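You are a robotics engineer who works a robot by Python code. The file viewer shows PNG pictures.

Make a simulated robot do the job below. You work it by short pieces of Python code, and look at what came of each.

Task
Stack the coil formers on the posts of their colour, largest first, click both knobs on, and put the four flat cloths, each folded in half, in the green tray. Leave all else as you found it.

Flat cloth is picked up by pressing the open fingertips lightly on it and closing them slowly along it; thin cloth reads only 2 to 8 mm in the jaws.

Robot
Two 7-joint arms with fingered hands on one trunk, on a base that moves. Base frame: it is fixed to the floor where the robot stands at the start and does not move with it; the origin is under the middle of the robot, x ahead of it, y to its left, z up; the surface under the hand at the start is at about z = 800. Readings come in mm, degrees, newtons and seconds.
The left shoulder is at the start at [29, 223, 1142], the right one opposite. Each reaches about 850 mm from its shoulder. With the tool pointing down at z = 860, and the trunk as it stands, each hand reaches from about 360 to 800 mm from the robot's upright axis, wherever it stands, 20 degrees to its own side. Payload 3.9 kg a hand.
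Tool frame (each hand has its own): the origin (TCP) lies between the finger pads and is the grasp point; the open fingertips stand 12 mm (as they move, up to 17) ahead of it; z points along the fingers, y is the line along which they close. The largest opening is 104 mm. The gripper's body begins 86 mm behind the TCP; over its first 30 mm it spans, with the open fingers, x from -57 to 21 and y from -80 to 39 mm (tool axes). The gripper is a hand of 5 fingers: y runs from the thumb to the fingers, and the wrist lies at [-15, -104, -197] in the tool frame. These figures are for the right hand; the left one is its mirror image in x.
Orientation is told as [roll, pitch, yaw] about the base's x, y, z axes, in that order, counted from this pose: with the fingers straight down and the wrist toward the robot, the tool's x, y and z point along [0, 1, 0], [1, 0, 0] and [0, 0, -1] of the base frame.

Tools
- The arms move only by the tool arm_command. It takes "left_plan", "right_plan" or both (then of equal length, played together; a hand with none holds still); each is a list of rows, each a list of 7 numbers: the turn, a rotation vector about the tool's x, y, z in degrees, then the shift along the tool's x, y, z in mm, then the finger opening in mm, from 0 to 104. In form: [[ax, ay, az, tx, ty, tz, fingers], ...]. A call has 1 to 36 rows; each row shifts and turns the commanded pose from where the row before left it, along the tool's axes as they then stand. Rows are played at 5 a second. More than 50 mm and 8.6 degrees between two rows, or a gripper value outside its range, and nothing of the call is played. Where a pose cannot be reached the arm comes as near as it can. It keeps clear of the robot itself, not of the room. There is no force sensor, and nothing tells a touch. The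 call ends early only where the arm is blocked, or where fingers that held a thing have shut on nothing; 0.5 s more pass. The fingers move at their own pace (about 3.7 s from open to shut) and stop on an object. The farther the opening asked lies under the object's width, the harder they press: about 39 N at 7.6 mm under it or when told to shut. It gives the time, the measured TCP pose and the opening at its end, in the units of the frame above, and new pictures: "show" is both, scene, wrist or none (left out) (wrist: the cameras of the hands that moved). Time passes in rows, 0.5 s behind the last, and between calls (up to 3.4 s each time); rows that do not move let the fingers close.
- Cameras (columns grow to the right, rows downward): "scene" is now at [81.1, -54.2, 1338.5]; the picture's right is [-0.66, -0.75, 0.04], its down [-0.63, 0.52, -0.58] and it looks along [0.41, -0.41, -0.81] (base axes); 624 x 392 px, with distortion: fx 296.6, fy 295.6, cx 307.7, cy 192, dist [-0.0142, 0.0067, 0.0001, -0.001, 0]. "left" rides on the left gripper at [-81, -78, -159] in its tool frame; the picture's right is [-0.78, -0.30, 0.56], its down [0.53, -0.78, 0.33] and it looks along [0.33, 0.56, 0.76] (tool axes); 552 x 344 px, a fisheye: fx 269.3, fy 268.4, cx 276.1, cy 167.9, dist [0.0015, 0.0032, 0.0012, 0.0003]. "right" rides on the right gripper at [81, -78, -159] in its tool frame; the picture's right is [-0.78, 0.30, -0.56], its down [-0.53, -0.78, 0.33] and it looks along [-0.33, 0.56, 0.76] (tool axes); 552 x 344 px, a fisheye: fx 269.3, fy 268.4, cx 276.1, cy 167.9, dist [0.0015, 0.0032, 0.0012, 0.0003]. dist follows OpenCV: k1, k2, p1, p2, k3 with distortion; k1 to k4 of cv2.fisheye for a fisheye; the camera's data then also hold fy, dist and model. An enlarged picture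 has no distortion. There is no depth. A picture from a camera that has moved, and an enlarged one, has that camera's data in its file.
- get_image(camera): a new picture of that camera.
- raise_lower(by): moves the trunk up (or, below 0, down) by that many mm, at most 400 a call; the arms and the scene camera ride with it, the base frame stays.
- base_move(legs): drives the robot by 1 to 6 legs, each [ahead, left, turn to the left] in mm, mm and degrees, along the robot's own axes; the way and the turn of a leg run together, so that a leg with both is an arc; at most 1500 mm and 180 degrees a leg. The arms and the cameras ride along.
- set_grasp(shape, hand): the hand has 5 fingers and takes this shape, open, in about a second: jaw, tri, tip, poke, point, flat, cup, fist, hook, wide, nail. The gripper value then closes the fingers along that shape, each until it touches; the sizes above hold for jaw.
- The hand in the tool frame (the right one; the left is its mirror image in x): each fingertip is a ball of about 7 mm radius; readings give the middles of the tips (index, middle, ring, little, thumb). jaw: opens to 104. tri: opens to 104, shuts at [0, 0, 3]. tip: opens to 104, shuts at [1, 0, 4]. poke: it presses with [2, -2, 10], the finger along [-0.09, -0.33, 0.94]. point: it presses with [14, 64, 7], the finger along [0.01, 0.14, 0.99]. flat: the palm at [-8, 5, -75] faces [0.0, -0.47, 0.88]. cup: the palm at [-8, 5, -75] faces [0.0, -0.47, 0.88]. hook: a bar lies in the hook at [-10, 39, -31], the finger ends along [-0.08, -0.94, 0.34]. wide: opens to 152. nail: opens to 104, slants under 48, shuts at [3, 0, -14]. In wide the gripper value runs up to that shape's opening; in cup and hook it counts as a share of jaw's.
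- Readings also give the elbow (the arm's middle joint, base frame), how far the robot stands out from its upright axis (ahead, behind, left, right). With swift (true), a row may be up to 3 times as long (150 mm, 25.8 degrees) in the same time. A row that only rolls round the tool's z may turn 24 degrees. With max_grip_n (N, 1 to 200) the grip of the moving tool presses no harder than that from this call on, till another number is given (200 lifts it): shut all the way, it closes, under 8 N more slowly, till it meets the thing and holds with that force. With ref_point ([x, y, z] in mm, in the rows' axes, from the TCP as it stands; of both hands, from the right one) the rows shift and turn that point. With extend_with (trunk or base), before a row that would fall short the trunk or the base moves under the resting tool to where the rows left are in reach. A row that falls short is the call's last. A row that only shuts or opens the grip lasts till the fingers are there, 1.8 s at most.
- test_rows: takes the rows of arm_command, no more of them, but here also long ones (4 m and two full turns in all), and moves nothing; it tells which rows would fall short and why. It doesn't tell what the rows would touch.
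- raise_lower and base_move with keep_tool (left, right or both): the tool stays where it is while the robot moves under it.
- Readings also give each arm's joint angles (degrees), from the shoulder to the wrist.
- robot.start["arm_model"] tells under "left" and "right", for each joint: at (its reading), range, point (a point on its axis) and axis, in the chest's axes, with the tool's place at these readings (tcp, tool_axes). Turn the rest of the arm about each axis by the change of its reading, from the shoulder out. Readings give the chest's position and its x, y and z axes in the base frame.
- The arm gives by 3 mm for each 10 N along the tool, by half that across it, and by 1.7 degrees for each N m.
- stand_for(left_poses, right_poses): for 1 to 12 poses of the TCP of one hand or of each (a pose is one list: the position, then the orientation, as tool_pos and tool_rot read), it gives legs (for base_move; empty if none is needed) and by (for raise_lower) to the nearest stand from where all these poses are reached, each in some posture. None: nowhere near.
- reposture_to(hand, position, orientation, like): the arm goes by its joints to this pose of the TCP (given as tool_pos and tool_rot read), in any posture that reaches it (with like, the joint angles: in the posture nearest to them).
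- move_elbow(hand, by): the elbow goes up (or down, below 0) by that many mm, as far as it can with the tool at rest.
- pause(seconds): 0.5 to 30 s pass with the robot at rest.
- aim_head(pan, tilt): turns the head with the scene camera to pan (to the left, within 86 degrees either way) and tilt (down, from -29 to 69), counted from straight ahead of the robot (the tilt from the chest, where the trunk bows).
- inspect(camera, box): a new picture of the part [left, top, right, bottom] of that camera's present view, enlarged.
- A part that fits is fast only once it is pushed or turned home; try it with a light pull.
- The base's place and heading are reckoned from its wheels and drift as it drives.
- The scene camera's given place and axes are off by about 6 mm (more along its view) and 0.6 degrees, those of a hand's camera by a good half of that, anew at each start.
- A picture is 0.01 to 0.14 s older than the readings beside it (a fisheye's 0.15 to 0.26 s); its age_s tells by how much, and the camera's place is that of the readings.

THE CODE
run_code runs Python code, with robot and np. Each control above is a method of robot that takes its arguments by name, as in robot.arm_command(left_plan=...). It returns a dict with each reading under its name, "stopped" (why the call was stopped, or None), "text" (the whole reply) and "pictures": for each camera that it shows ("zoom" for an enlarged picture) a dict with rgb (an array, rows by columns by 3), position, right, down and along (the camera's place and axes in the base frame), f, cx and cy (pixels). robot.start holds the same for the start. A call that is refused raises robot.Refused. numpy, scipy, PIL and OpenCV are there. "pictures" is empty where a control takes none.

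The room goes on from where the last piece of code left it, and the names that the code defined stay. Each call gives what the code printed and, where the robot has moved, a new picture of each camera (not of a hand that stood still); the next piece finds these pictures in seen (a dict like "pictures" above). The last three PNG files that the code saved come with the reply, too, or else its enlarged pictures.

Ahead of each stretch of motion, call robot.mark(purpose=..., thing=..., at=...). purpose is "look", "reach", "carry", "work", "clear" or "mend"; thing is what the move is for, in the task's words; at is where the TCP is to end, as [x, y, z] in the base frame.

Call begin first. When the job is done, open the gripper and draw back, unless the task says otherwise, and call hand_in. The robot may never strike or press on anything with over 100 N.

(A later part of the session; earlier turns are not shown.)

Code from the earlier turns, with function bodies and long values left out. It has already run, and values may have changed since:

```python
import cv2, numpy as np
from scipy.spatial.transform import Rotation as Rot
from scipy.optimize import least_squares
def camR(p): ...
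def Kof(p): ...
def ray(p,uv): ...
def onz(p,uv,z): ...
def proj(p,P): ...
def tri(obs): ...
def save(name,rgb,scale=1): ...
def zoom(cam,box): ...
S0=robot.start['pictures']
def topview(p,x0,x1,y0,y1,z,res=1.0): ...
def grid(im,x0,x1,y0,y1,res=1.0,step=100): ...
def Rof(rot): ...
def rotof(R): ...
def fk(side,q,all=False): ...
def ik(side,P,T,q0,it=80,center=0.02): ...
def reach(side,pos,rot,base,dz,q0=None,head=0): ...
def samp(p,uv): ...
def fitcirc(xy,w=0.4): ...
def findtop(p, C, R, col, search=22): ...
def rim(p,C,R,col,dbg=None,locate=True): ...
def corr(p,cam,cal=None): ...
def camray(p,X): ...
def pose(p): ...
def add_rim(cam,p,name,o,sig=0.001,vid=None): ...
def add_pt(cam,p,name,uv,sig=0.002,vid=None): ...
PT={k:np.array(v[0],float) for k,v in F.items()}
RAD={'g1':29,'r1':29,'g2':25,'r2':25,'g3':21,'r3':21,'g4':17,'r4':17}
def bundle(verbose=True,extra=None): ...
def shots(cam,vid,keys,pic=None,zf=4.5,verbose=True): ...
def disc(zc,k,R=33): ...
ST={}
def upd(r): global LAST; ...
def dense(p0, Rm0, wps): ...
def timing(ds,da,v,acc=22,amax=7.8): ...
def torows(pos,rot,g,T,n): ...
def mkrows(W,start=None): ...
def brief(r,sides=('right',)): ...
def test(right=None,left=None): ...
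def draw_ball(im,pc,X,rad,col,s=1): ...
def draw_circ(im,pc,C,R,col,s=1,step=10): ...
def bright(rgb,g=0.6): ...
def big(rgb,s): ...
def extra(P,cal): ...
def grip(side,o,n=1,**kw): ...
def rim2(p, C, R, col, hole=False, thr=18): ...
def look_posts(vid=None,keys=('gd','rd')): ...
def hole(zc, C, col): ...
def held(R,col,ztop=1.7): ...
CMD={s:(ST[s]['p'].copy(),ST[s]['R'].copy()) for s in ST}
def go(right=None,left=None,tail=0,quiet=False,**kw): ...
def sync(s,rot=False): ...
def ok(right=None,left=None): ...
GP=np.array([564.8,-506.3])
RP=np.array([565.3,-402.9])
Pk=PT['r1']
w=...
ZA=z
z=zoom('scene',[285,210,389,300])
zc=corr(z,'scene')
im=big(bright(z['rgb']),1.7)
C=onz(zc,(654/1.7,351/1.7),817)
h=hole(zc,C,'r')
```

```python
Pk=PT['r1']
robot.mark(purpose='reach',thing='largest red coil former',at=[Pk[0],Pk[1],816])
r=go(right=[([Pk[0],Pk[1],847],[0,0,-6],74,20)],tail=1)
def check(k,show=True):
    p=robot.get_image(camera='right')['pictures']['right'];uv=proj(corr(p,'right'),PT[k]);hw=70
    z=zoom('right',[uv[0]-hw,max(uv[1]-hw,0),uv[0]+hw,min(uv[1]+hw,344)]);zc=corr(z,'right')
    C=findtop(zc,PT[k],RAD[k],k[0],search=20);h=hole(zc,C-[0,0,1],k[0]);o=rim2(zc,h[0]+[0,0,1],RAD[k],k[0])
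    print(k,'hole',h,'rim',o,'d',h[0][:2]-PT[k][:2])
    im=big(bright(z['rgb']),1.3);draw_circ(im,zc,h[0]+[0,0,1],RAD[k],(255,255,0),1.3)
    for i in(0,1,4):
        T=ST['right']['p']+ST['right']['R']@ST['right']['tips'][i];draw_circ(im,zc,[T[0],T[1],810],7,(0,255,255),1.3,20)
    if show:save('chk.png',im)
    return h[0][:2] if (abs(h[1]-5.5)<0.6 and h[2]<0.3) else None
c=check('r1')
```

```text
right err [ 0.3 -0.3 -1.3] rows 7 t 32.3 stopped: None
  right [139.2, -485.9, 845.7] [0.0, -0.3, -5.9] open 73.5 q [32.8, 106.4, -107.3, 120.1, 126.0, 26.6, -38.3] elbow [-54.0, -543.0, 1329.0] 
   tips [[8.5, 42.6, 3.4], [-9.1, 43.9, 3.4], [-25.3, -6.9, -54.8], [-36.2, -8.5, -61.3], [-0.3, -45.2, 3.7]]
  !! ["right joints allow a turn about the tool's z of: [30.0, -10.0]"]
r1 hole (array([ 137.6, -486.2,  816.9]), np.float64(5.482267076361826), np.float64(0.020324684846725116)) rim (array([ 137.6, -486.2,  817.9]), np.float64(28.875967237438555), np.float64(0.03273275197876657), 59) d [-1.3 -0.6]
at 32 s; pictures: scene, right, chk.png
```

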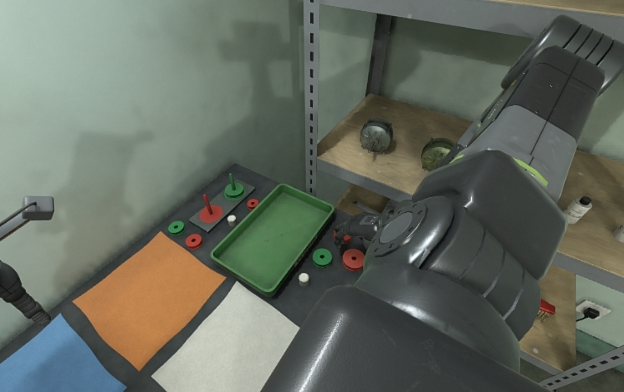

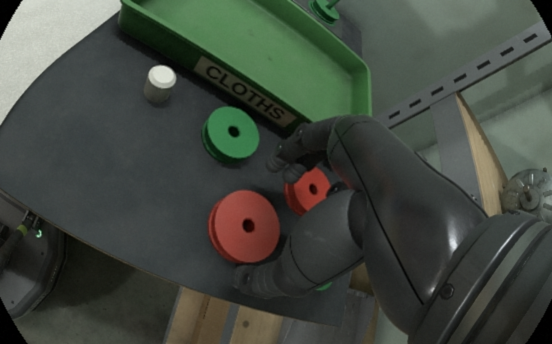

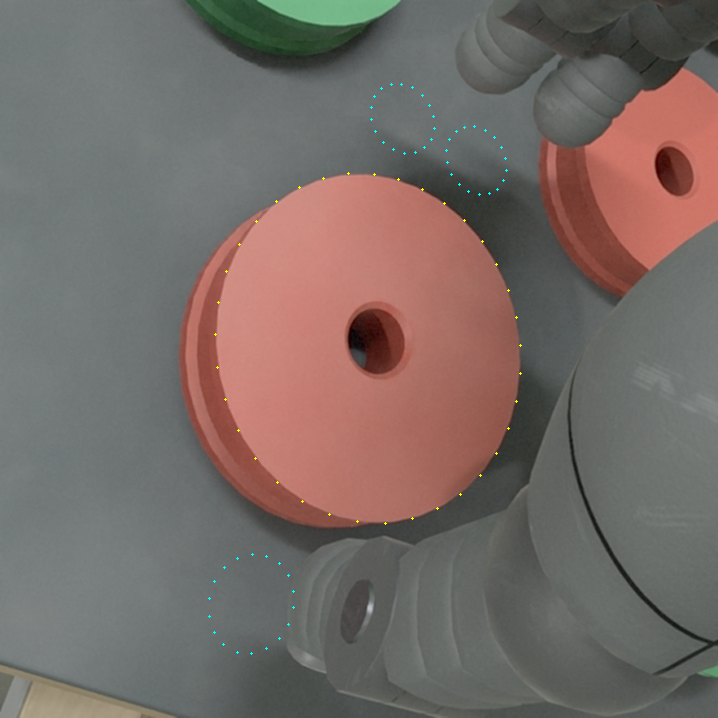

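```python
def err(s='right'): return ST[s]['p']-CMD[s][0]
e=err()
r=go(right=[([c[0]-e[0]+.3,c[1]-e[1],816.3],[0,0,-6],74,16)])
r=grip('right',30,max_grip_n=12)
off=held(29,'r',ztop=817.5-ST['right']['p'][2])
P=CMD['right'][0]
w=[([P[0]+3,P[1]+2,890],[0,0,-6],30,35,35),([290,-450,940],[0,0,-8],30,45,60),([RP[0],RP[1],950],[0,0,-10],30,45,28),([RP[0],RP[1],915],[0,0,-10],30,20)]
if ok(right=w):
    robot.mark(purpose='carry',thing='largest red coil former',at=[565,-403,831])
    r=go(right=w,tail=1)
    o2=look_posts(keys=('rd',));off=held(29,'r',ztop=-off[2]);print('hole at',ST['right']['p']+ST['right']['R']@off)
```

```text
right err [ 0.6 -0.5 -1.1] rows 3 t 33.3 stopped: None
  right [138.2, -486.4, 815.2] [0.0, -0.3, -5.9] open 73.5 q [32.3, 100.7, -109.8, 115.5, 123.8, 29.9, -35.4] elbow [-38.0, -549.0, 1302.0] 
   tips [[8.5, 42.6, 3.4], [-9.1, 43.9, 3.4], [-25.3, -6.9, -54.8], [-36.2, -8.5, -61.3], [-0.3, -45.2, 3.7]]
  !! ["right joints allow a turn about the tool's z of: [30.0, -10.0]"]
t 34.7 stopped: None
  right [138.7, -486.0, 815.0] [0.0, -0.2, -5.8] open 49.4 q [32.3, 100.7, -109.7, 115.5, 124.0, 29.9, -35.6] elbow [-37.0, -549.0, 1302.0] 
   tips [[8.2, 32.4, 3.9], [-9.1, 31.3, 3.8], [-24.9, -8.0, -60.4], [-35.8, -7.9, -66.8], [0.1, -34.2, 2.7]]
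  !! ["right joints allow a turn about the tool's z of: [30.0, -10.0]"]
hole (array([ 139.2, -484.5,  816.5]), np.float64(5.526482229666538), np.float64(0.025754894442801657)) top centre in tool [ 1.5  0.4 -2.5]
right hand would fall short: row 11, 12, 13 (row 11: joint 2, 5 at its end (1 is at the shoulder); short by 22.0 mm and 1.0 degrees; another posture of the arm reaches the last pose; with extend_with the robot looks for a place from which the rows are in reach)
right fingertips at the last pose, as now bent (base frame): [[599.0, -400.0, 911.0], [595.0, -417.0, 911.0], [555.0, -426.0, 974.0], [552.0, -437.0, 981.0], [533.0, -397.0, 911.0]]
at 35 s; pictures: scene, right, held.png
```

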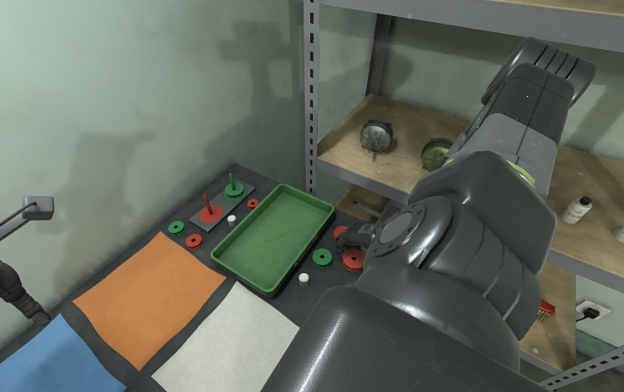

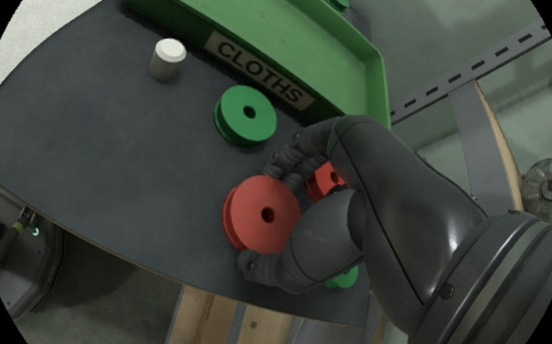

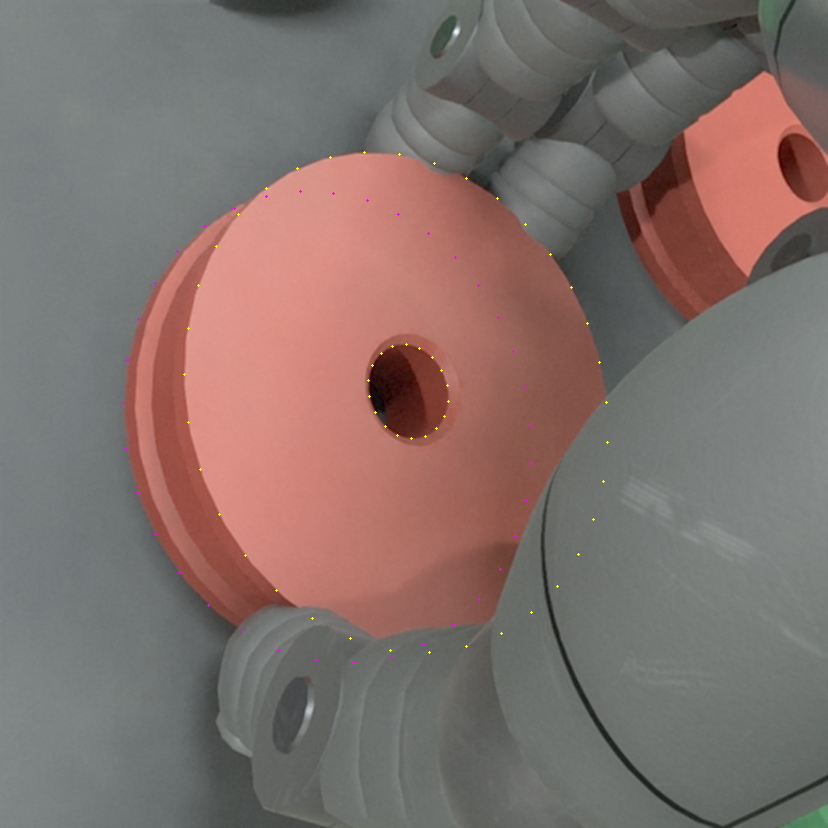

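```python
o=(Rof([0,0,0])@off)[:2]
cands={}
for y1,y2,y3 in[(10,20,0),(15,30,0),(20,30,10),(25,35,0),(30,20,0),(10,30,20)]:
  for ym in(-450,-410):
    oo=(Rof([0,0,y3])@off)[:2]
    w=[([P[0]+5,P[1]+15,890],[0,0,y1],30,35,35),([260,ym,935],[0,0,y2],30,42,60),([*(RP-oo),950],[0,0,y3],30,42,28),([*(RP-oo),915],[0,0,y3],30,20)]
    rows=mkrows({'right':w},{'right':CMD['right']});t=robot.test_rows(**rows);print(y1,y2,y3,ym,len(rows['right_plan']),t['text'].split('\n')[0][:150]);cands[y1,y2,y3,ym]=w
```

```text
10 20 0 -450 15 every row is in reach
10 20 0 -410 16 right hand would fall short: row 15, 16 (row 15: joint 1, 2 at its end (1 is at the shoulder); short by 14.0 mm and 0.0 degrees; another posture of th
15 30 0 -450 16 every row is in reach
15 30 0 -410 16 every row is in reach
20 30 10 -450 17 every row is in reach
20 30 10 -410 17 every row is in reach
25 35 0 -450 17 every row is in reach
25 35 0 -410 17 every row is in reach
30 20 0 -450 18 every row is in reach
30 20 0 -410 18 every row is in reach
10 30 20 -450 15 every row is in reach
10 30 20 -410 16 every row is in reach
at 35 s; pictures: scene
```

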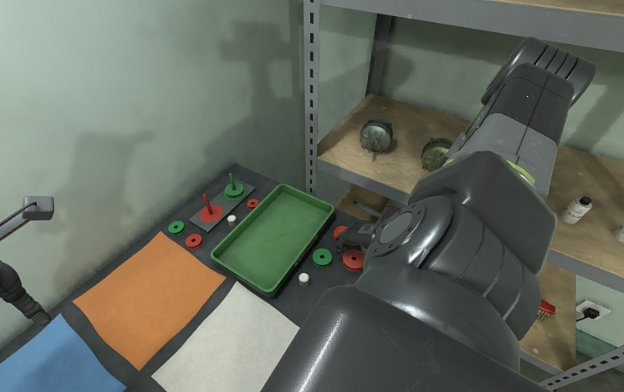

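```python
def tst(ws,side='right'):
    # chain of waypoint lists, coarse rows
    rows=[];st=CMD[side]
    for w in ws:
        rr=mkrows({side:w},{side:st})[side+'_plan'];rows+=rr;st=(np.array(w[-1][0],float),Rof(w[-1][1]))
    return rows
def coarse(st,pts_):
    rows=[];p,Rm=st
    for P_,ro in pts_:
        R2=Rof(ro);P_=np.array(P_,float);rows.append([*map(float,np.degrees(Rot.from_matrix(Rm.T@R2).as_rotvec())),*map(float,Rm.T@(P_-p)),30.]);p,Rm=P_,R2
    return rows
for k,w in cands.items():
    rows=tst([w])+coarse((np.array(w[-1][0]),Rof(w[-1][1])),[([*RP,831],w[-1][1]),([*RP,930],w[-1][1]),([212,-447,890],[0,0,-86]),([212,-447,816],[0,0,-86])])
    t=robot.test_rows(right_plan=rows);print(k,len(rows),t['text'].split('\n')[0][:150])
```

```text
(10, 20, 0, -450) 19 every row is in reach
(10, 20, 0, -410) 20 right hand would fall short: row 15, 16, 17, 18, 19, 20 (row 15: joint 1, 2 at its end (1 is at the shoulder); short by 14.0 mm and 0.0 degrees; anoth
(15, 30, 0, -450) 20 every row is in reach
(15, 30, 0, -410) 20 every row is in reach
(20, 30, 10, -450) 21 every row is in reach
(20, 30, 10, -410) 21 every row is in reach
(25, 35, 0, -450) 21 every row is in reach
(25, 35, 0, -410) 21 every row is in reach
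(30, 20, 0, -450) 22 every row is in reach
(30, 20, 0, -410) 22 every row is in reach
(10, 30, 20, -450) 19 every row is in reach
(10, 30, 20, -410) 20 every row is in reach
at 35 s; pictures: scene
```

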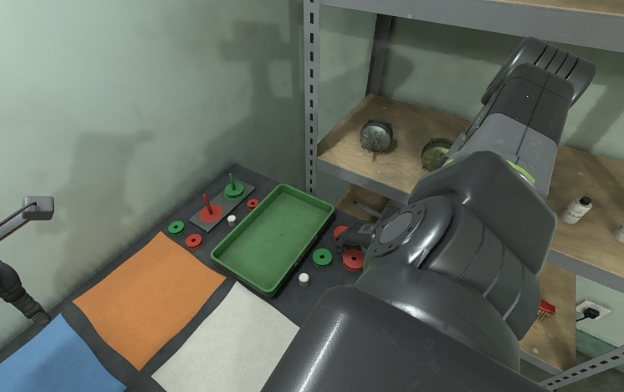

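```python
w=cands[15,30,0,-450]
robot.mark(purpose='carry',thing='largest red coil former',at=[565,-403,831])
r=go(right=w,tail=1)
o2=look_posts(keys=('rd',));off=held(29,'r',ztop=-off[2]);print('hole at',ST['right']['p']+ST['right']['R']@off)
```

```text
right err [ 0.3 -0.4 -0.2] rows 17 t 40.3 stopped: None
  right [565.2, -404.8, 914.8] [0.0, -0.1, -0.1] open 48.9 q [59.2, 55.3, -69.5, 73.4, 61.0, -44.8, 23.2] elbow [168.0, -482.0, 1172.0] 
   tips [[8.9, 30.8, 3.9], [-9.1, 31.3, 3.8], [-25.2, -3.9, -65.4], [-37.4, -5.6, -71.8], [0.1, -34.2, 2.7]]
  !! ["right joints allow a turn about the tool's z of: [110.0, -60.0]"]
rd (array([ 564.6, -402.8,  814. ]), np.float64(33.7810213553573), np.float64(0.019980814328441454), 64)
hole (array([ 564.2, -403.1,  916.3]), np.float64(5.530104217886702), np.float64(0.027613941254764462)) top centre in tool [ 1.7 -1.  -2.5]
hole at [ 564.2 -403.1  917.3]
at 40 s; pictures: scene, right, held.png
```

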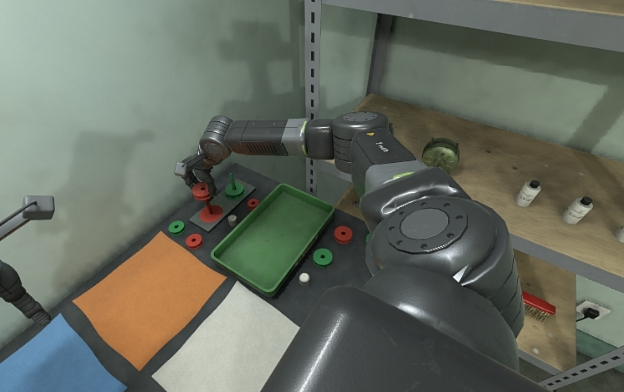

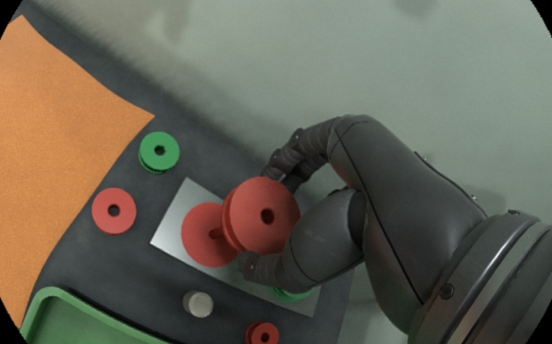

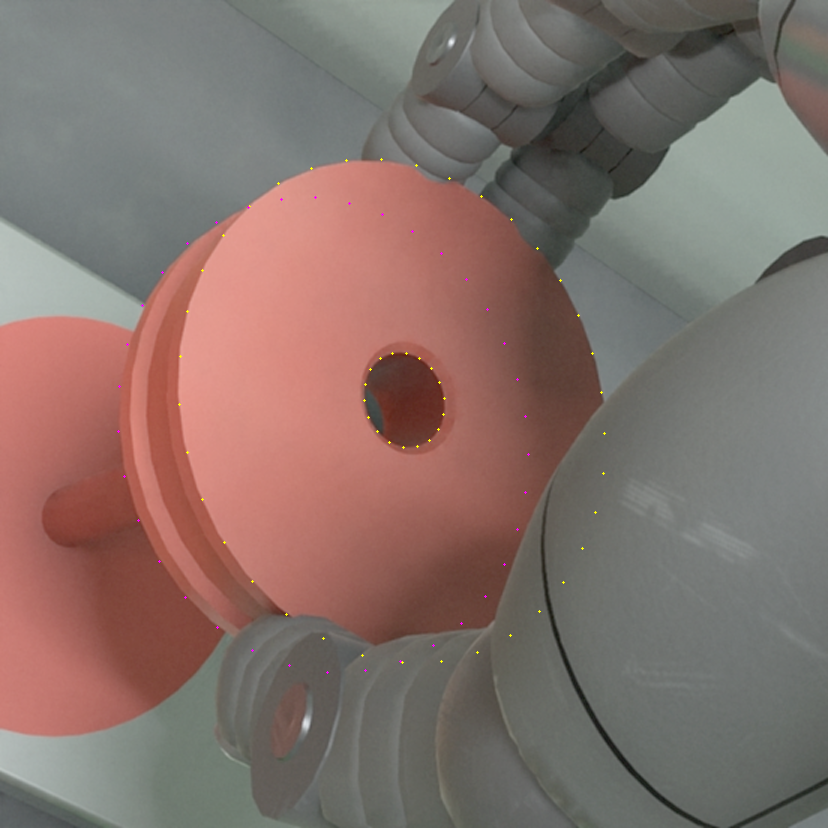

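```python
def thread(post,off,zend,yaw):
    e=err();o=(Rof([0,0,yaw])@off)[:2];T=post-o-e[:2]
    return go(right=[([*T,893],[0,0,yaw],CMDG[0],7),([*T,zend+8],[0,0,yaw],CMDG[0],16),([*T,zend-e[2]],[0,0,yaw],CMDG[0],8)])
CMDG=[30]
r=thread(np.array([564.8,-402.9]),off,830.5,0)
save('b.png',zoom('scene',[160,165,264,245])['rgb'],1.3)
shots('scene',None,['g2','r2','g3','r3','r4']);
# tray rim
ZT=zoom('scene',[200,175,345,305]);save('a.png',ZT['rgb'],1.5)
```

```text
right err [ 0.8 -0.7 -0.4] rows 8 t 42.3 stopped: None
  right [566.4, -404.9, 830.3] [0.0, -0.1, -0.1] open 48.3 q [53.8, 48.9, -72.5, 61.8, 61.0, -34.0, 20.7] elbow [180.0, -458.0, 1139.0] 
   tips [[8.6, 31.9, 4.2], [-9.1, 31.3, 3.8], [-25.2, -3.9, -65.4], [-37.4, -5.6, -71.8], [0.1, -34.2, 2.7]]
  !! ["right joints allow a turn about the tool's z of: [100.0, 0.0]"]
g2 scene [ 211.1 -446.9  817.9] d [-0.6 -0.1  0. ] R 25.0 res 0.19 n 70
r2 scene [ 200.6 -541.7  817.9] d [-0.4 -0.   0. ] R 24.9 res 0.10 n 69
g3 scene [ 610.6 -312.8  817.9] d [-0.1  0.   0. ] R 21.0 res 0.20 n 68
r3 scene [ 533.7 -306.5  817.9] d [-0.1  0.   0. ] R 20.9 res 0.15 n 69
r4 scene [ 484.7 -498.6  817.9] d [-0.1  0.2  0. ] R 16.9 res 0.10 n 71
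at 42 s; pictures: scene, right, b.png, a.png
```

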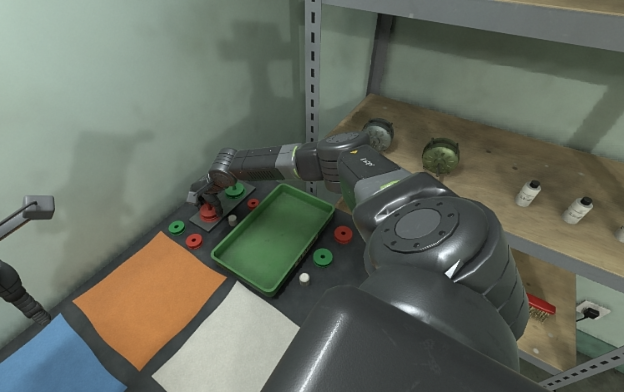

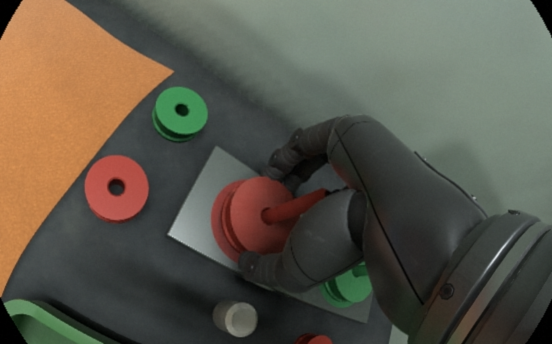

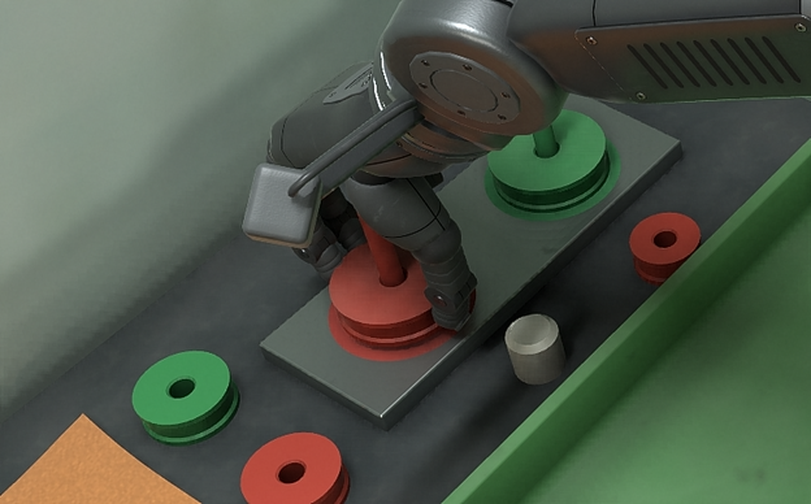

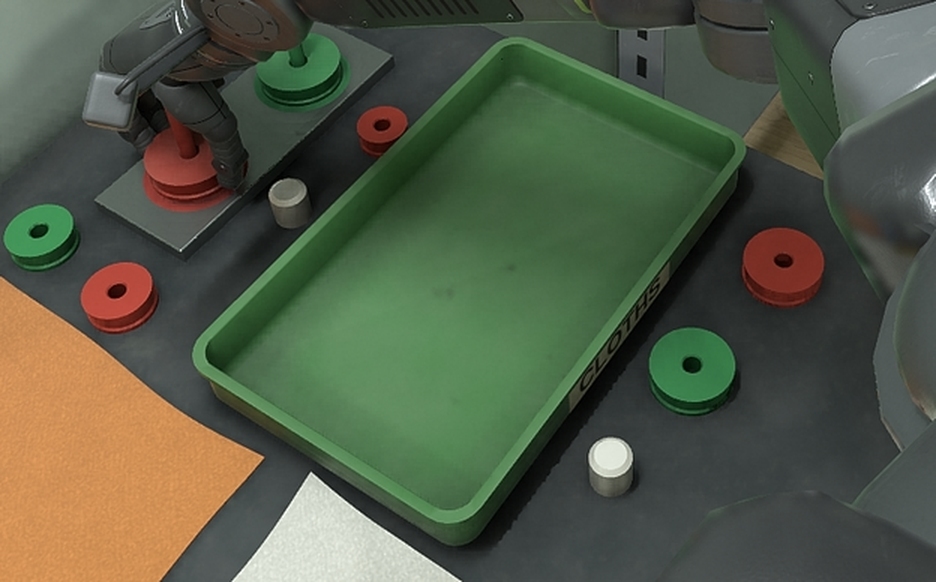

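```python
A=corr(ZT,'scene');B=corr(S0['right'],'right');B['position']=B['position']+[0.4,-0.9,0]
ims=[]
for z in(835,845):
    a=topview(A,230,490,-640,-270,z,0.7);b=topview(B,230,490,-640,-270,z,0.7)
    ims.append(np.hstack([grid(bright(a,.8),230,490,-640,-270,0.7,50),grid(bright(b,.8),230,490,-640,-270,0.7,50)]))
save('a.png',np.vstack(ims))
```

```text
at 42 s; pictures: a.png
```

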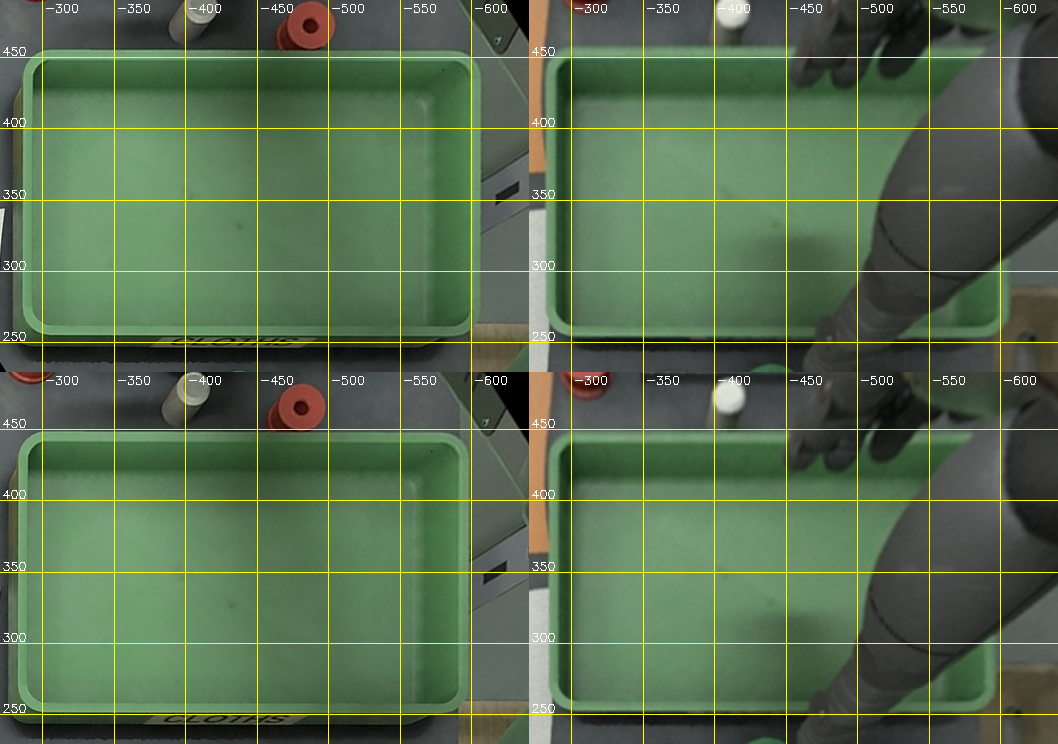

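```python
def leave_to(name,nxt,Pk,yaw,op,rel,zh=850,via=None):
    P=CMD['right'][0];y0=rotof(CMD['right'][1])[2]
    w=[([P[0],P[1],948],[0,0,y0],rel,35,28)]+(via or [])+[([Pk[0],Pk[1],905],[0,0,yaw],op,45,35),([Pk[0],Pk[1],zh],[0,0,yaw],op,25)]
    if not ok(right=w):return None
    robot.mark(purpose='clear',thing=name,at=[P[0],P[1],930])
    grip('right',rel)
    robot.mark(purpose='reach',thing=nxt,at=[Pk[0],Pk[1],816])
    return go(right=w,tail=1)
r=leave_to('largest red coil former','second green coil former',PT['g2'],-84,68,70,via=[([330,-435,935],[0,0,-58],68,48,60)])
if r:c=check('g2')
```

```text
t 43.8 stopped: None
  right [566.5, -405.1, 830.8] [0.0, -0.1, -0.1] open 71.2 q [53.9, 49.0, -72.5, 61.8, 60.9, -34.1, 20.7] elbow [180.0, -458.0, 1139.0] 
   tips [[9.3, 42.1, 4.3], [-9.0, 42.0, 4.1], [-25.0, -7.5, -57.1], [-36.5, -7.6, -63.2], [0.1, -42.6, 2.3]]
  !! ["right joints allow a turn about the tool's z of: [100.0, 0.0]"]
right err [ 0.3 -0.4 -0.9] rows 19 t 47.8 stopped: None
  right [212.0, -447.2, 849.1] [0.2, 0.2, -83.9] open 68.5 q [28.0, 81.3, -75.9, 126.9, 27.5, -89.3, 145.9] elbow [27.0, -544.0, 1212.0] 
   tips [[9.0, 42.1, 4.1], [-9.3, 40.7, 4.1], [-25.5, -7.2, -54.6], [-35.4, -9.0, -62.5], [0.2, -42.3, 3.4]]
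  !! ["right joints allow a turn about the tool's z of: [40.0, -100.0]"]
g2 hole (array([ 213.3, -445.5,  816.9]), np.float64(5.406328370934784), np.float64(0.009890586229936549)) rim (array([ 213.3, -445.5,  817.9]), np.float64(24.519982779397086), np.float64(0.031904157226730234), 72) d [1.6 1.3]
at 48 s; pictures: scene, right, chk.png
```

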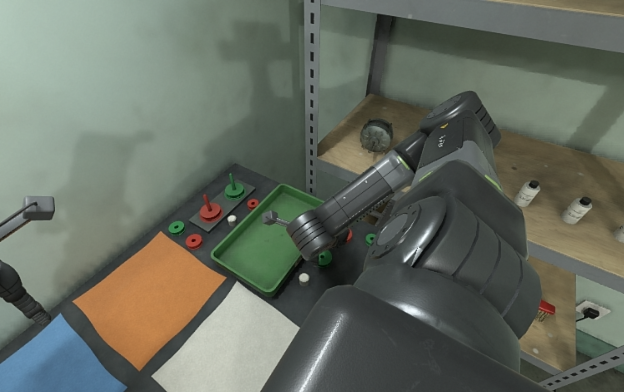

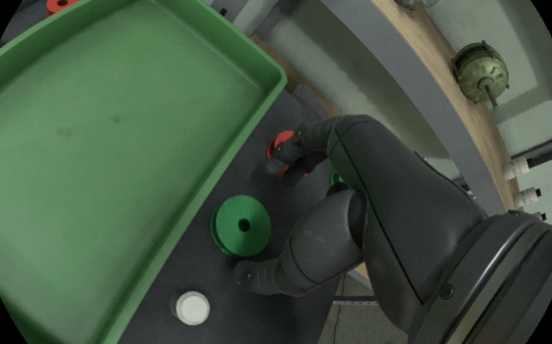

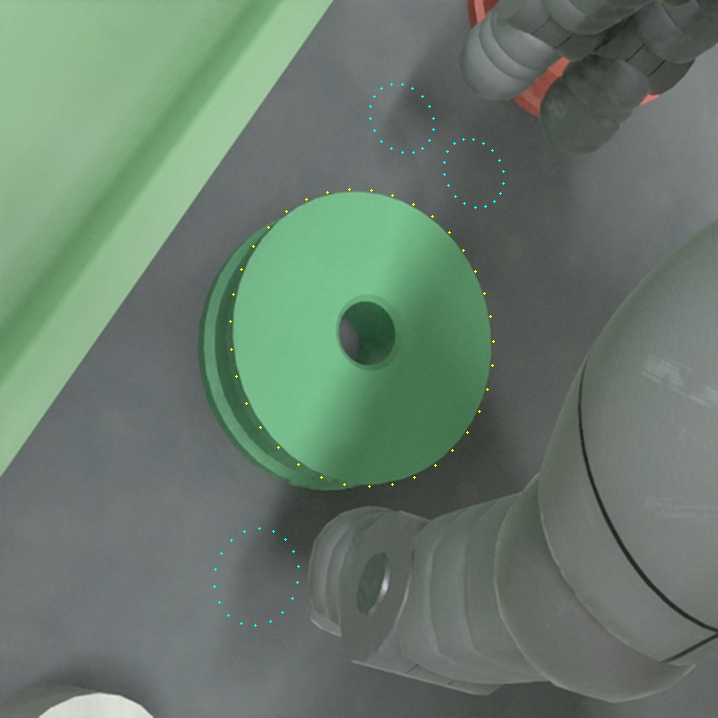

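```python
def check(k,show=True):
    p=robot.get_image(camera='right')['pictures']['right'];uv=proj(corr(p,'right'),PT[k]);hw=70
    z=zoom('right',[uv[0]-hw,max(uv[1]-hw,0),uv[0]+hw,min(uv[1]+hw,344)]);zc=corr(z,'right')
    C=findtop(zc,PT[k],RAD[k],k[0],search=20);h=hole(zc,C-[0,0,1],k[0]);o=rim2(zc,h[0]+[0,0,1],RAD[k],k[0])
    im=big(bright(z['rgb']),1.3);draw_circ(im,zc,h[0]+[0,0,1],RAD[k],(255,255,0),1.3)
    for i in(0,1,4):
        T=ST['right']['p']+ST['right']['R']@ST['right']['tips'][i];draw_circ(im,zc,[T[0],T[1],810],7,(0,255,255),1.3,20)
    if show:save('chk.png',im)
    if o is None or abs(h[1]-5.5)>0.6 or h[2]>0.3 or abs(o[1]-RAD[k])>1:print('bad',h,o);return None
    X=zc['position']+(o[0]-zc['position'])*(RAD[k]-0.05)/o[1]
    print(k,'by size',X,'on plane',o[0],'n',o[3],'d',X-PT[k])
    Xm=0.6*X+0.4*(zc['position']+(o[0]-zc['position'])*(zc['position'][2]-816.8)/(zc['position'][2]-o[0][2]))
    return Xm
def pick_carry(name,k,c,yaw,op,post,yawp,via,zhov=915):
    e=err();zt=c[2]-1.8
    robot.mark(purpose='reach',thing=name,at=[c[0],c[1],zt])
    go(right=[([c[0]-e[0],c[1]-e[1],zt-e[2]],[0,0,yaw],op,16)])
    r=grip('right',10,max_grip_n=12)
    if abs(r['right_opening']-(2*RAD[k]-8))>5:print('odd opening');return None
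    off=held(RAD[k],k[0],ztop=c[2]-ST['right']['p'][2])
    P=CMD['right'][0];T=post-(Rof([0,0,yawp])@off)[:2]
    w=via(P)+[([*T,950],[0,0,yawp],10,45,28),([*T,zhov],[0,0,yawp],10,20)]
    if not ok(right=w):return None
    robot.mark(purpose='carry',thing=name,at=[*T,846])
    go(right=w,tail=1)
    off=held(RAD[k],k[0],ztop=-off[2]);print('hole at',ST['right']['p']+ST['right']['R']@off)
    look_posts();return off
CMDG=[10]
c=check('g2',show=False);print(c)
off=pick_carry('second green coil former','g2',c,-84,68,GP,-45,lambda P:[([P[0],P[1],895],[0,0,-84],10,35,30),([330,-465,940],[0,0,-70],10,48,60)])
```

```text
g2 by size [ 212.1 -446.9  814.6] on plane [ 213.3 -445.5  817.9] n 72 d [ 0.4 -0.1 -3.3]
[ 212.4 -446.6  815.5]
right err [ 0.7  0.2 -0.2] rows 3 t 48.8 stopped: None
  right [212.8, -446.0, 814.4] [0.2, 0.2, -83.8] open 68.5 q [30.9, 77.4, -82.9, 121.6, 24.9, -86.6, 148.3] elbow [40.0, -539.0, 1192.0] 
   tips [[9.0, 42.1, 4.1], [-9.3, 40.7, 4.1], [-25.5, -7.2, -54.6], [-35.4, -9.0, -62.5], [0.2, -42.3, 3.4]]
  !! ["right joints allow a turn about the tool's z of: [40.0, -100.0]"]
t 51.2 stopped: None
  right [212.8, -446.1, 814.0] [0.2, 0.1, -83.8] open 41.4 q [30.9, 77.3, -82.9, 121.5, 24.8, -86.6, 148.3] elbow [40.0, -539.0, 1192.0] 
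   tips [[9.6, 26.1, 3.7], [-7.3, 27.1, 4.0], [-25.1, -4.9, -65.1], [-37.5, -6.1, -69.6], [0.2, -31.0, 2.8]]
  !! ["right joints allow a turn about the tool's z of: [60.0, -100.0]"]
hole (array([ 211.7, -445. ,  814.5]), np.float64(5.542317995662442), np.float64(0.0094579672800843)) top centre in tool [-0.9 -1.3 -1.5]
right err [ 0.9 -1.   0.5] rows 14 t 55.1 stopped: None
  right [567.2, -507.5, 915.5] [0.2, 0.0, -45.1] open 41.4 q [59.6, 51.6, -66.0, 63.1, 40.2, -61.6, 65.1] elbow [183.0, -469.0, 1167.0] 
   tips [[9.6, 26.1, 3.7], [-7.3, 27.1, 4.0], [-25.4, -4.2, -66.2], [-37.5, -6.1, -69.6], [0.2, -31.0, 2.8]]
  !! ["right joints allow a turn about the tool's z of: [50.0, -80.0]"]
hole (array([ 565.5, -507.3,  916. ]), np.float64(5.503009581822954), np.float64(0.043549557061167476)) top centre in tool [-1.1 -1.4 -1.5]
hole at [ 565.5 -507.3  917. ]
gd (array([ 565.1, -507.7,  814. ]), np.float64(33.939523041642694), np.float64(0.026810914837355426), 62)
rd (array([ 565.8, -403.7,  814. ]), np.float64(33.85467629288169), np.float64(0.03646569361041685), 90)
at 55 s; pictures: scene, right, held.png
```

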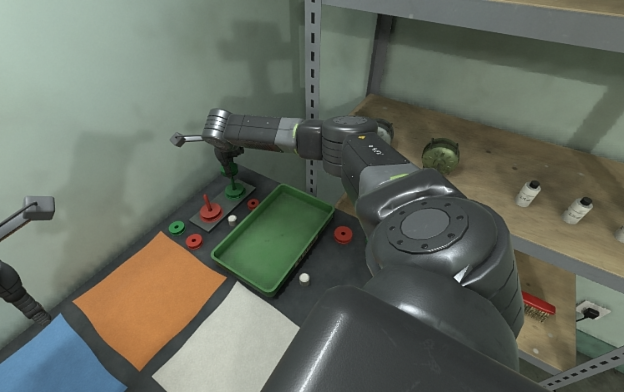

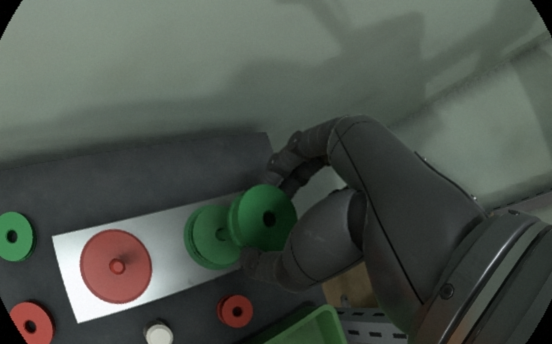

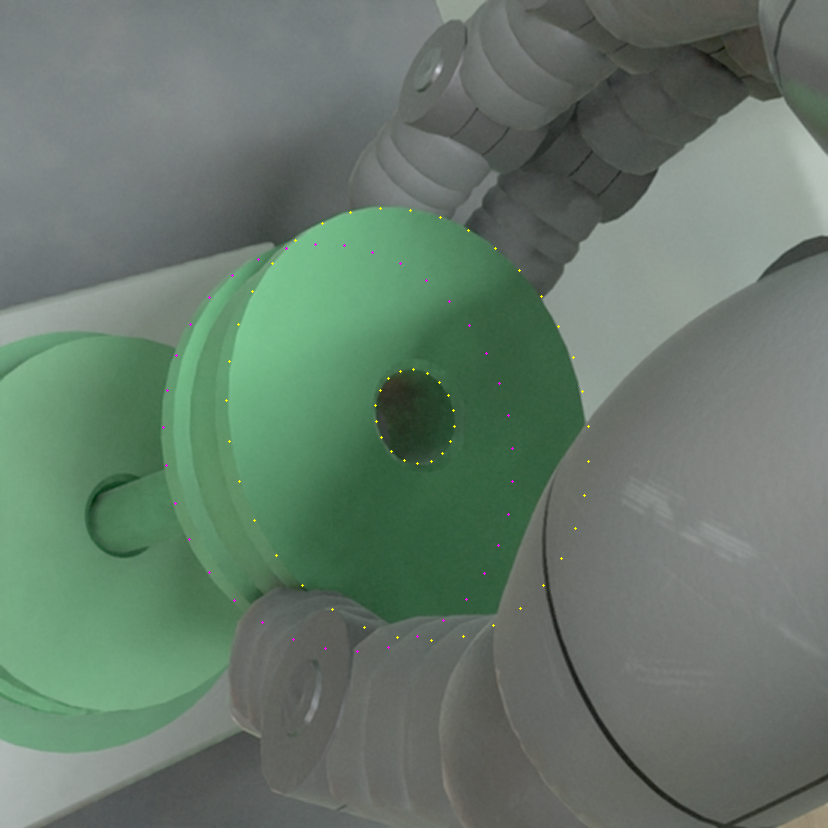

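```python
GP45=np.array([565.1,-507.5]);RP45=np.array([565.3,-403.8])
r=thread(GP45,off,845,-45)
def through(col,off,R):
    z=zoom('right',[205,150,335,280]);save('thr.png',big(bright(z['rgb']),1.2));zc=corr(z,'right')
    C=ST['right']['p']+ST['right']['R']@off
    o=rim2(zc,C,R,col);v=samp(zc,proj(zc,np.array([C+[0,0,d] for d in(-1,0,1)])))
    print('rim',o,'hole colour',v.mean(0),'err',err());return v.mean(0)
v=through('g',off,25)
```

```text
right err [ 0.6 -0.5  0.5] rows 7 t 57.4 stopped: None
  right [566.6, -507.2, 845.0] [0.2, 0.0, -45.1] open 40.9 q [55.7, 46.5, -68.9, 53.6, 38.4, -52.5, 67.4] elbow [192.0, -449.0, 1140.0] 
   tips [[9.6, 26.1, 3.7], [-10.5, 26.7, 4.3], [-25.4, -4.2, -66.2], [-37.5, -6.1, -69.6], [0.2, -31.0, 2.8]]
  !! ["right joints allow a turn about the tool's z of: [40.0, -30.0]"]
rim (array([ 565.8, -507.5,  846.5]), np.float64(24.109013226665112), np.float64(0.09193464102701654), 35) hole colour [31.3 65.8 37.1] err [ 0.6 -0.5  0.5]
at 57 s; pictures: scene, right, thr.png
```

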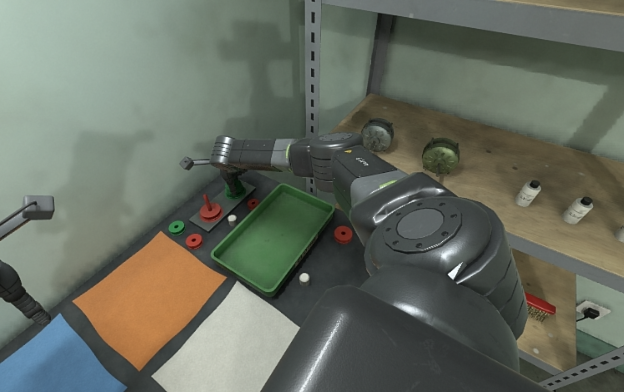

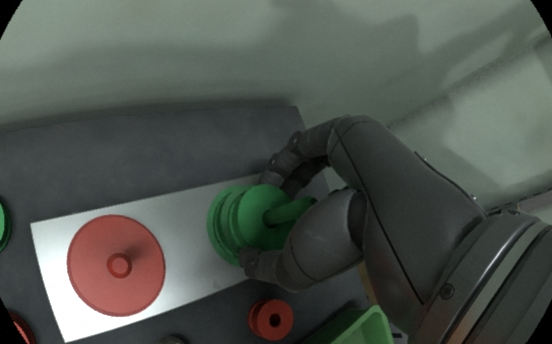

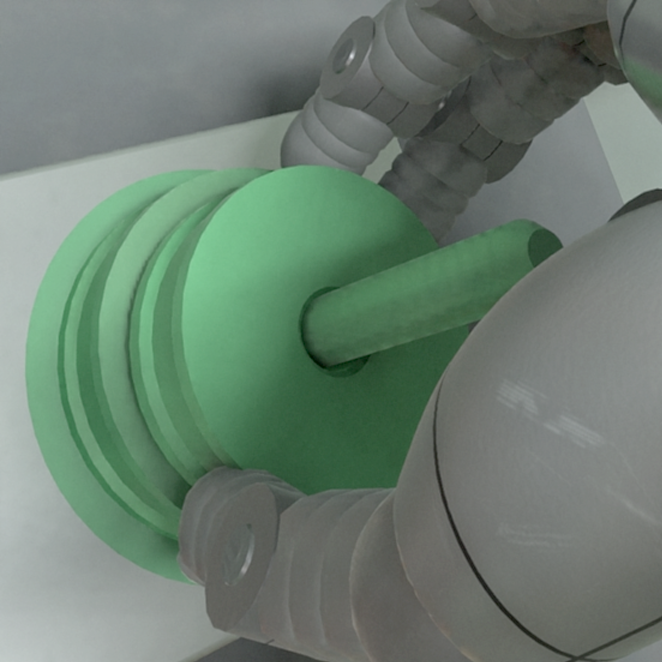

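```python
shots('scene',None,['r2','g3','r3','r4'])
r=leave_to('second green coil former','second red coil former',PT['r2'],-72,68,66,via=[([320,-530,935],[0,0,-62],68,48,60)])
c=check('r2') if r else None
if c is not None and np.linalg.norm(c[:2]-PT['r2'][:2])<4:
    off=pick_carry('second red coil former','r2',c,-72,68,RP45,-45,lambda P:[([P[0],P[1],895],[0,0,-72],10,35,30),([320,-495,940],[0,0,-63],10,48,60)])
```

```text
r2 scene [ 200.6 -541.7  817.9] d [-0.4 -0.1  0. ] R 24.9 res 0.11 n 68
g3 scene [ 610.7 -312.9  817.9] d [ 0.  -0.1  0. ] R 20.9 res 0.20 n 68
r3 scene [ 533.8 -306.6  817.9] d [-0.1 -0.1  0. ] R 21.0 res 0.15 n 68
r4 scene [ 484.7 -498.6  817.9] d [-0.1  0.1  0. ] R 16.9 res 0.21 n 68
t 59.2 stopped: None
  right [566.6, -506.5, 845.0] [0.2, 0.0, -45.1] open 67.2 q [55.7, 46.5, -68.9, 53.6, 38.4, -52.5, 67.5] elbow [192.0, -448.0, 1140.0] 
   tips [[9.3, 39.2, 4.6], [-8.8, 40.0, 4.7], [-24.4, -5.5, -57.9], [-37.1, -8.5, -62.4], [-0.4, -42.0, 3.4]]
  !! ["right joints allow a turn about the tool's z of: [40.0, -30.0]"]
right err [ 1.4 -0.  -0.6] rows 15 t 63.1 stopped: None
  right [202.4, -541.7, 849.4] [0.3, -0.2, -72.0] open 68.7 q [33.9, 94.9, -87.7, 119.4, 20.7, -63.4, 134.8] elbow [-13.0, -552.0, 1277.0] 
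   tips [[9.1, 40.7, 5.0], [-8.6, 41.0, 3.5], [-25.0, -7.7, -55.3], [-37.1, -8.5, -62.4], [0.1, -40.8, 3.1]]
  !! ["right joints allow a turn about the tool's z of: [80.0, -70.0]"]
r2 by size [ 202.1 -541.9  816.8] on plane [ 202.4 -541.4  817.9] n 62 d [ 1.1 -0.3 -1. ]
right err [ 1.5 -0.1 -0.8] rows 3 t 64.0 stopped: None
  right [202.2, -542.0, 814.8] [0.3, -0.2, -71.9] open 68.7 q [31.8, 90.0, -89.3, 114.4, 17.4, -62.1, 138.2] elbow [2.0, -551.0, 1253.0] 
   tips [[9.1, 40.7, 5.0], [-8.6, 41.0, 3.5], [-25.0, -7.7, -55.3], [-37.1, -8.5, -62.4], [0.1, -40.8, 3.1]]
  !! ["right joints allow a turn about the tool's z of: [80.0, -60.0]"]
t 65.6 stopped: None
  right [202.8, -542.0, 815.5] [0.3, -0.3, -71.9] open 39.5 q [31.9, 90.0, -89.3, 114.4, 17.4, -62.2, 138.2] elbow [2.0, -551.0, 1253.0] 
   tips [[8.8, 25.1, 4.2], [-8.6, 26.4, 4.0], [-24.9, -6.6, -61.1], [-36.5, -8.3, -66.5], [-0.5, -30.6, 3.3]]
  !! ["right joints allow a turn about the tool's z of: [80.0, -60.0]"]
hole (array([ 200.4, -541.2,  815.8]), np.float64(5.537799559051732), np.float64(0.037757910630882296)) top centre in tool [-2.  -1.5 -1.3]
right err [ 0.4 -0.  -0.2] rows 15 t 69.8 stopped: None
  right [568.2, -403.4, 914.8] [0.0, -0.1, -44.9] open 39.5 q [60.4, 46.5, -69.6, 74.1, 34.6, -72.2, 78.4] elbow [202.0, -448.0, 1159.0] 
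   tips [[8.8, 25.1, 4.2], [-8.6, 26.4, 4.0], [-25.4, -3.5, -65.4], [-36.8, -5.5, -71.2], [-0.5, -30.6, 3.3]]
  !! ["right joints allow a turn about the tool's z of: [60.0, -100.0]"]
hole (array([ 565. , -403.3,  915.1]), np.float64(5.44415216898452), np.float64(0.0651947224973326)) top centre in tool [-2.2 -2.3 -1.3]
hole at [ 565.  -403.3  916.1]
gd None
rd (array([ 565.2, -402.4,  814. ]), np.float64(33.81513749328139), np.float64(0.027612659679373763), 63)
at 70 s; pictures: scene, right, chk.png, held.png
```

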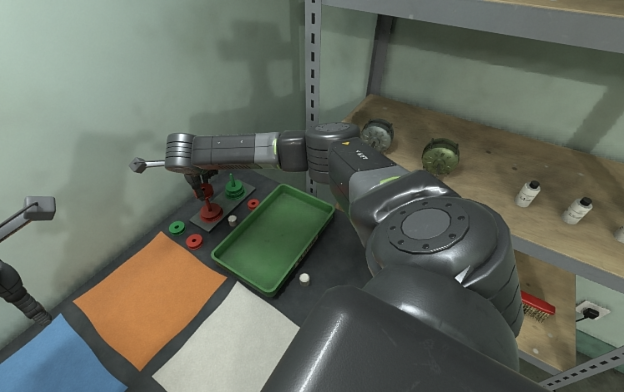

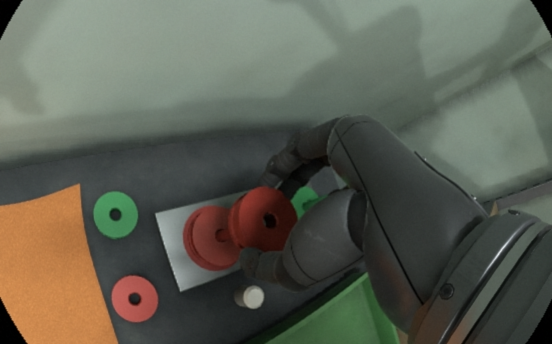

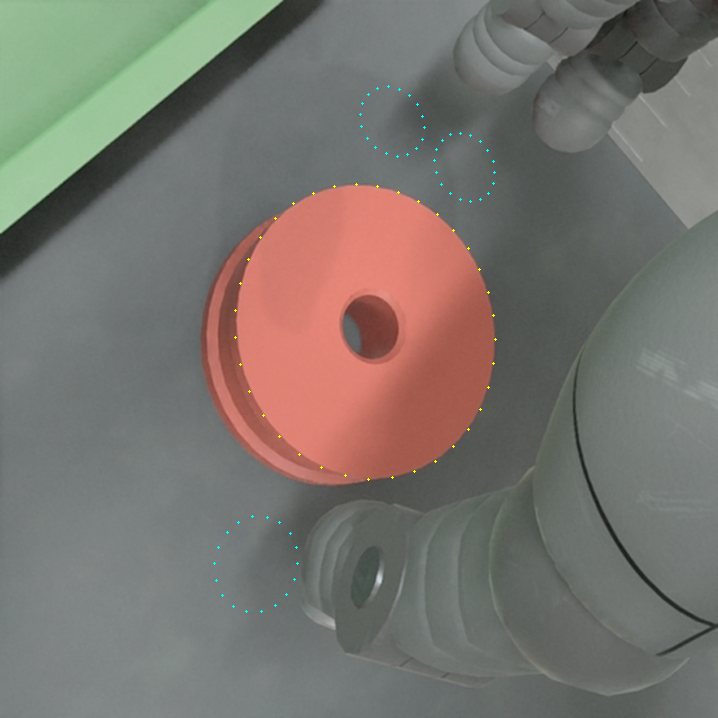

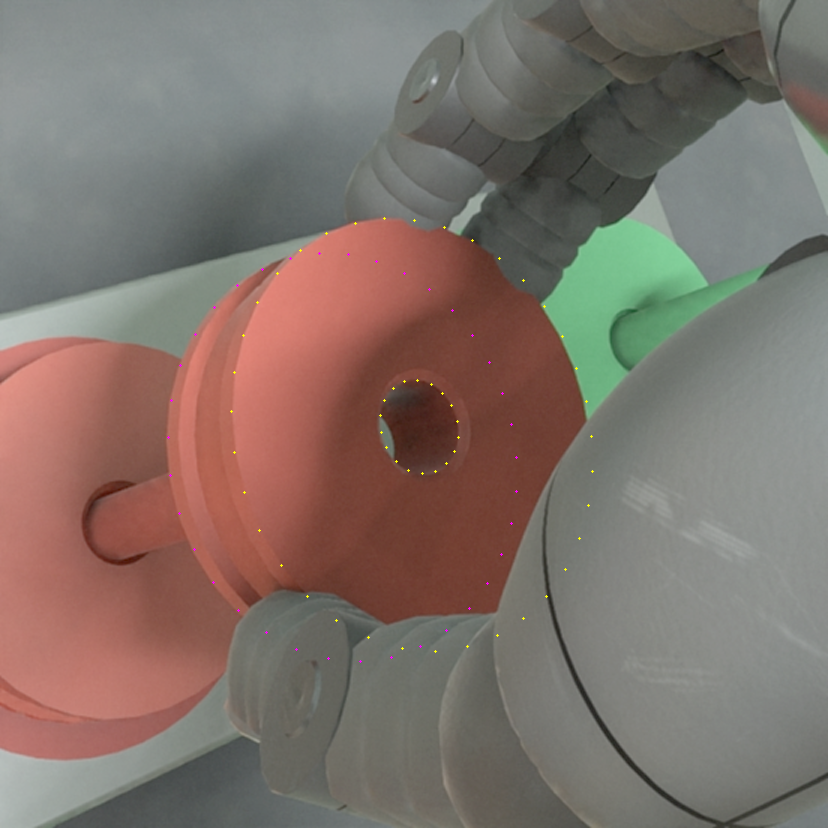

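```python
def fit3d(zc,C,R,col,im=None,s=1.5):
    C=np.array(C,float);t=np.zeros(2)
    def circ(C,t,rad,dz,a):
        Rm=Rot.from_rotvec([t[0],t[1],0]).as_matrix();return C+np.c_[rad*np.cos(a),rad*np.sin(a),np.full(len(a),dz)]@Rm.T
    for win in(1.3,0.7,0.5):
        E=[]
        for rad,dz,step in((R,0,4),(5.5,-1,10)):
            for a in np.radians(np.arange(0,360,step)):
                ds=np.arange(-win-.3,win+.3,0.05);uv=np.array([proj(zc,circ(C,t,rad+d,dz,np.array([a]))[0]) for d in(ds[0],ds[-1])])
                uvs=uv[0]+(uv[1]-uv[0])*np.linspace(0,1,len(ds))[:,None];v=samp(zc,uvs)
                if np.isnan(v).any():continue
                if rad>6 and ((v[0,0]-v[0,1]) if col=='r' else (v[0,1]-v[0,0]))<14:continue
                g=np.linalg.norm(cv2.GaussianBlur(np.gradient(v,axis=0),(1,5),0),axis=1);j=np.argmax(g)
                if g[j]>0.8 and 2<j<len(ds)-3:E.append((rad,dz,ray(zc,uvs[j])[0]))
        D=np.array([e[2] for e in E]);rad=np.array([e[0] for e in E]);dz=np.array([e[1] for e in E])
        def f(x):
            n=Rot.from_rotvec([x[3],x[4],0]).as_matrix()[:,2];Cc=x[:3]+dz[:,None]*n
            k=((Cc-zc['position'])@n)/(D@n);X=zc['position']+D*k[:,None]
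            return np.r_[np.linalg.norm(X-Cc,axis=1)-rad,x[3:]*3]
        so=least_squares(f,np.r_[C,t],loss='cauchy',f_scale=0.08);C=so.x[:3];t=so.x[3:]
    if im is not None:
        for rad,dz,st,c in((R,0,10,(255,255,0)),(5.5,-1,20,(255,255,0)),(R,-16,10,(255,0,255))):
            for q in proj(zc,circ(C,t,rad,dz,np.radians(np.arange(0,360,st)))):cv2.circle(im,tuple(int(round((v+.5)*s-.5)) for v in q),1,c,-1)
    return C,t,int((np.abs(so.fun)<0.15).sum()),len(E)
def held(R,col,ztop=1.7):
    z=zoom('right',[205,150,335,280]);zc=corr(z,'right')
    h=hole(zc,ST['right']['p']+[0,0,ztop-1],col);im=big(bright(z['rgb']),1.3)
    C,t,n,N=fit3d(zc,h[0]+[0,0,1],R,col,im,1.3)
    B=C-16*Rot.from_rotvec([*t,0]).as_matrix()[:,2];B=(B+C)/2;B[2]=C[2]
    save('held.png',im);off=ST['right']['R'].T@(B-ST['right']['p'])
    print('hole',h[0],round(h[1],2),'fit',C,'tilt',np.degrees(t),n,N,'in tool',off);return off
off=held(25,'r',1.3)
print(ST['right']['p']+ST['right']['R']@off)
```

```text
hole [ 565.  -403.3  915.1] 5.44 fit [ 565.  -403.   916.6] tilt [1.4 0. ] 73 84 in tool [-1.8 -2.7 -1.8]
[ 565.  -402.8  916.6]
at 70 s; pictures: held.png
```

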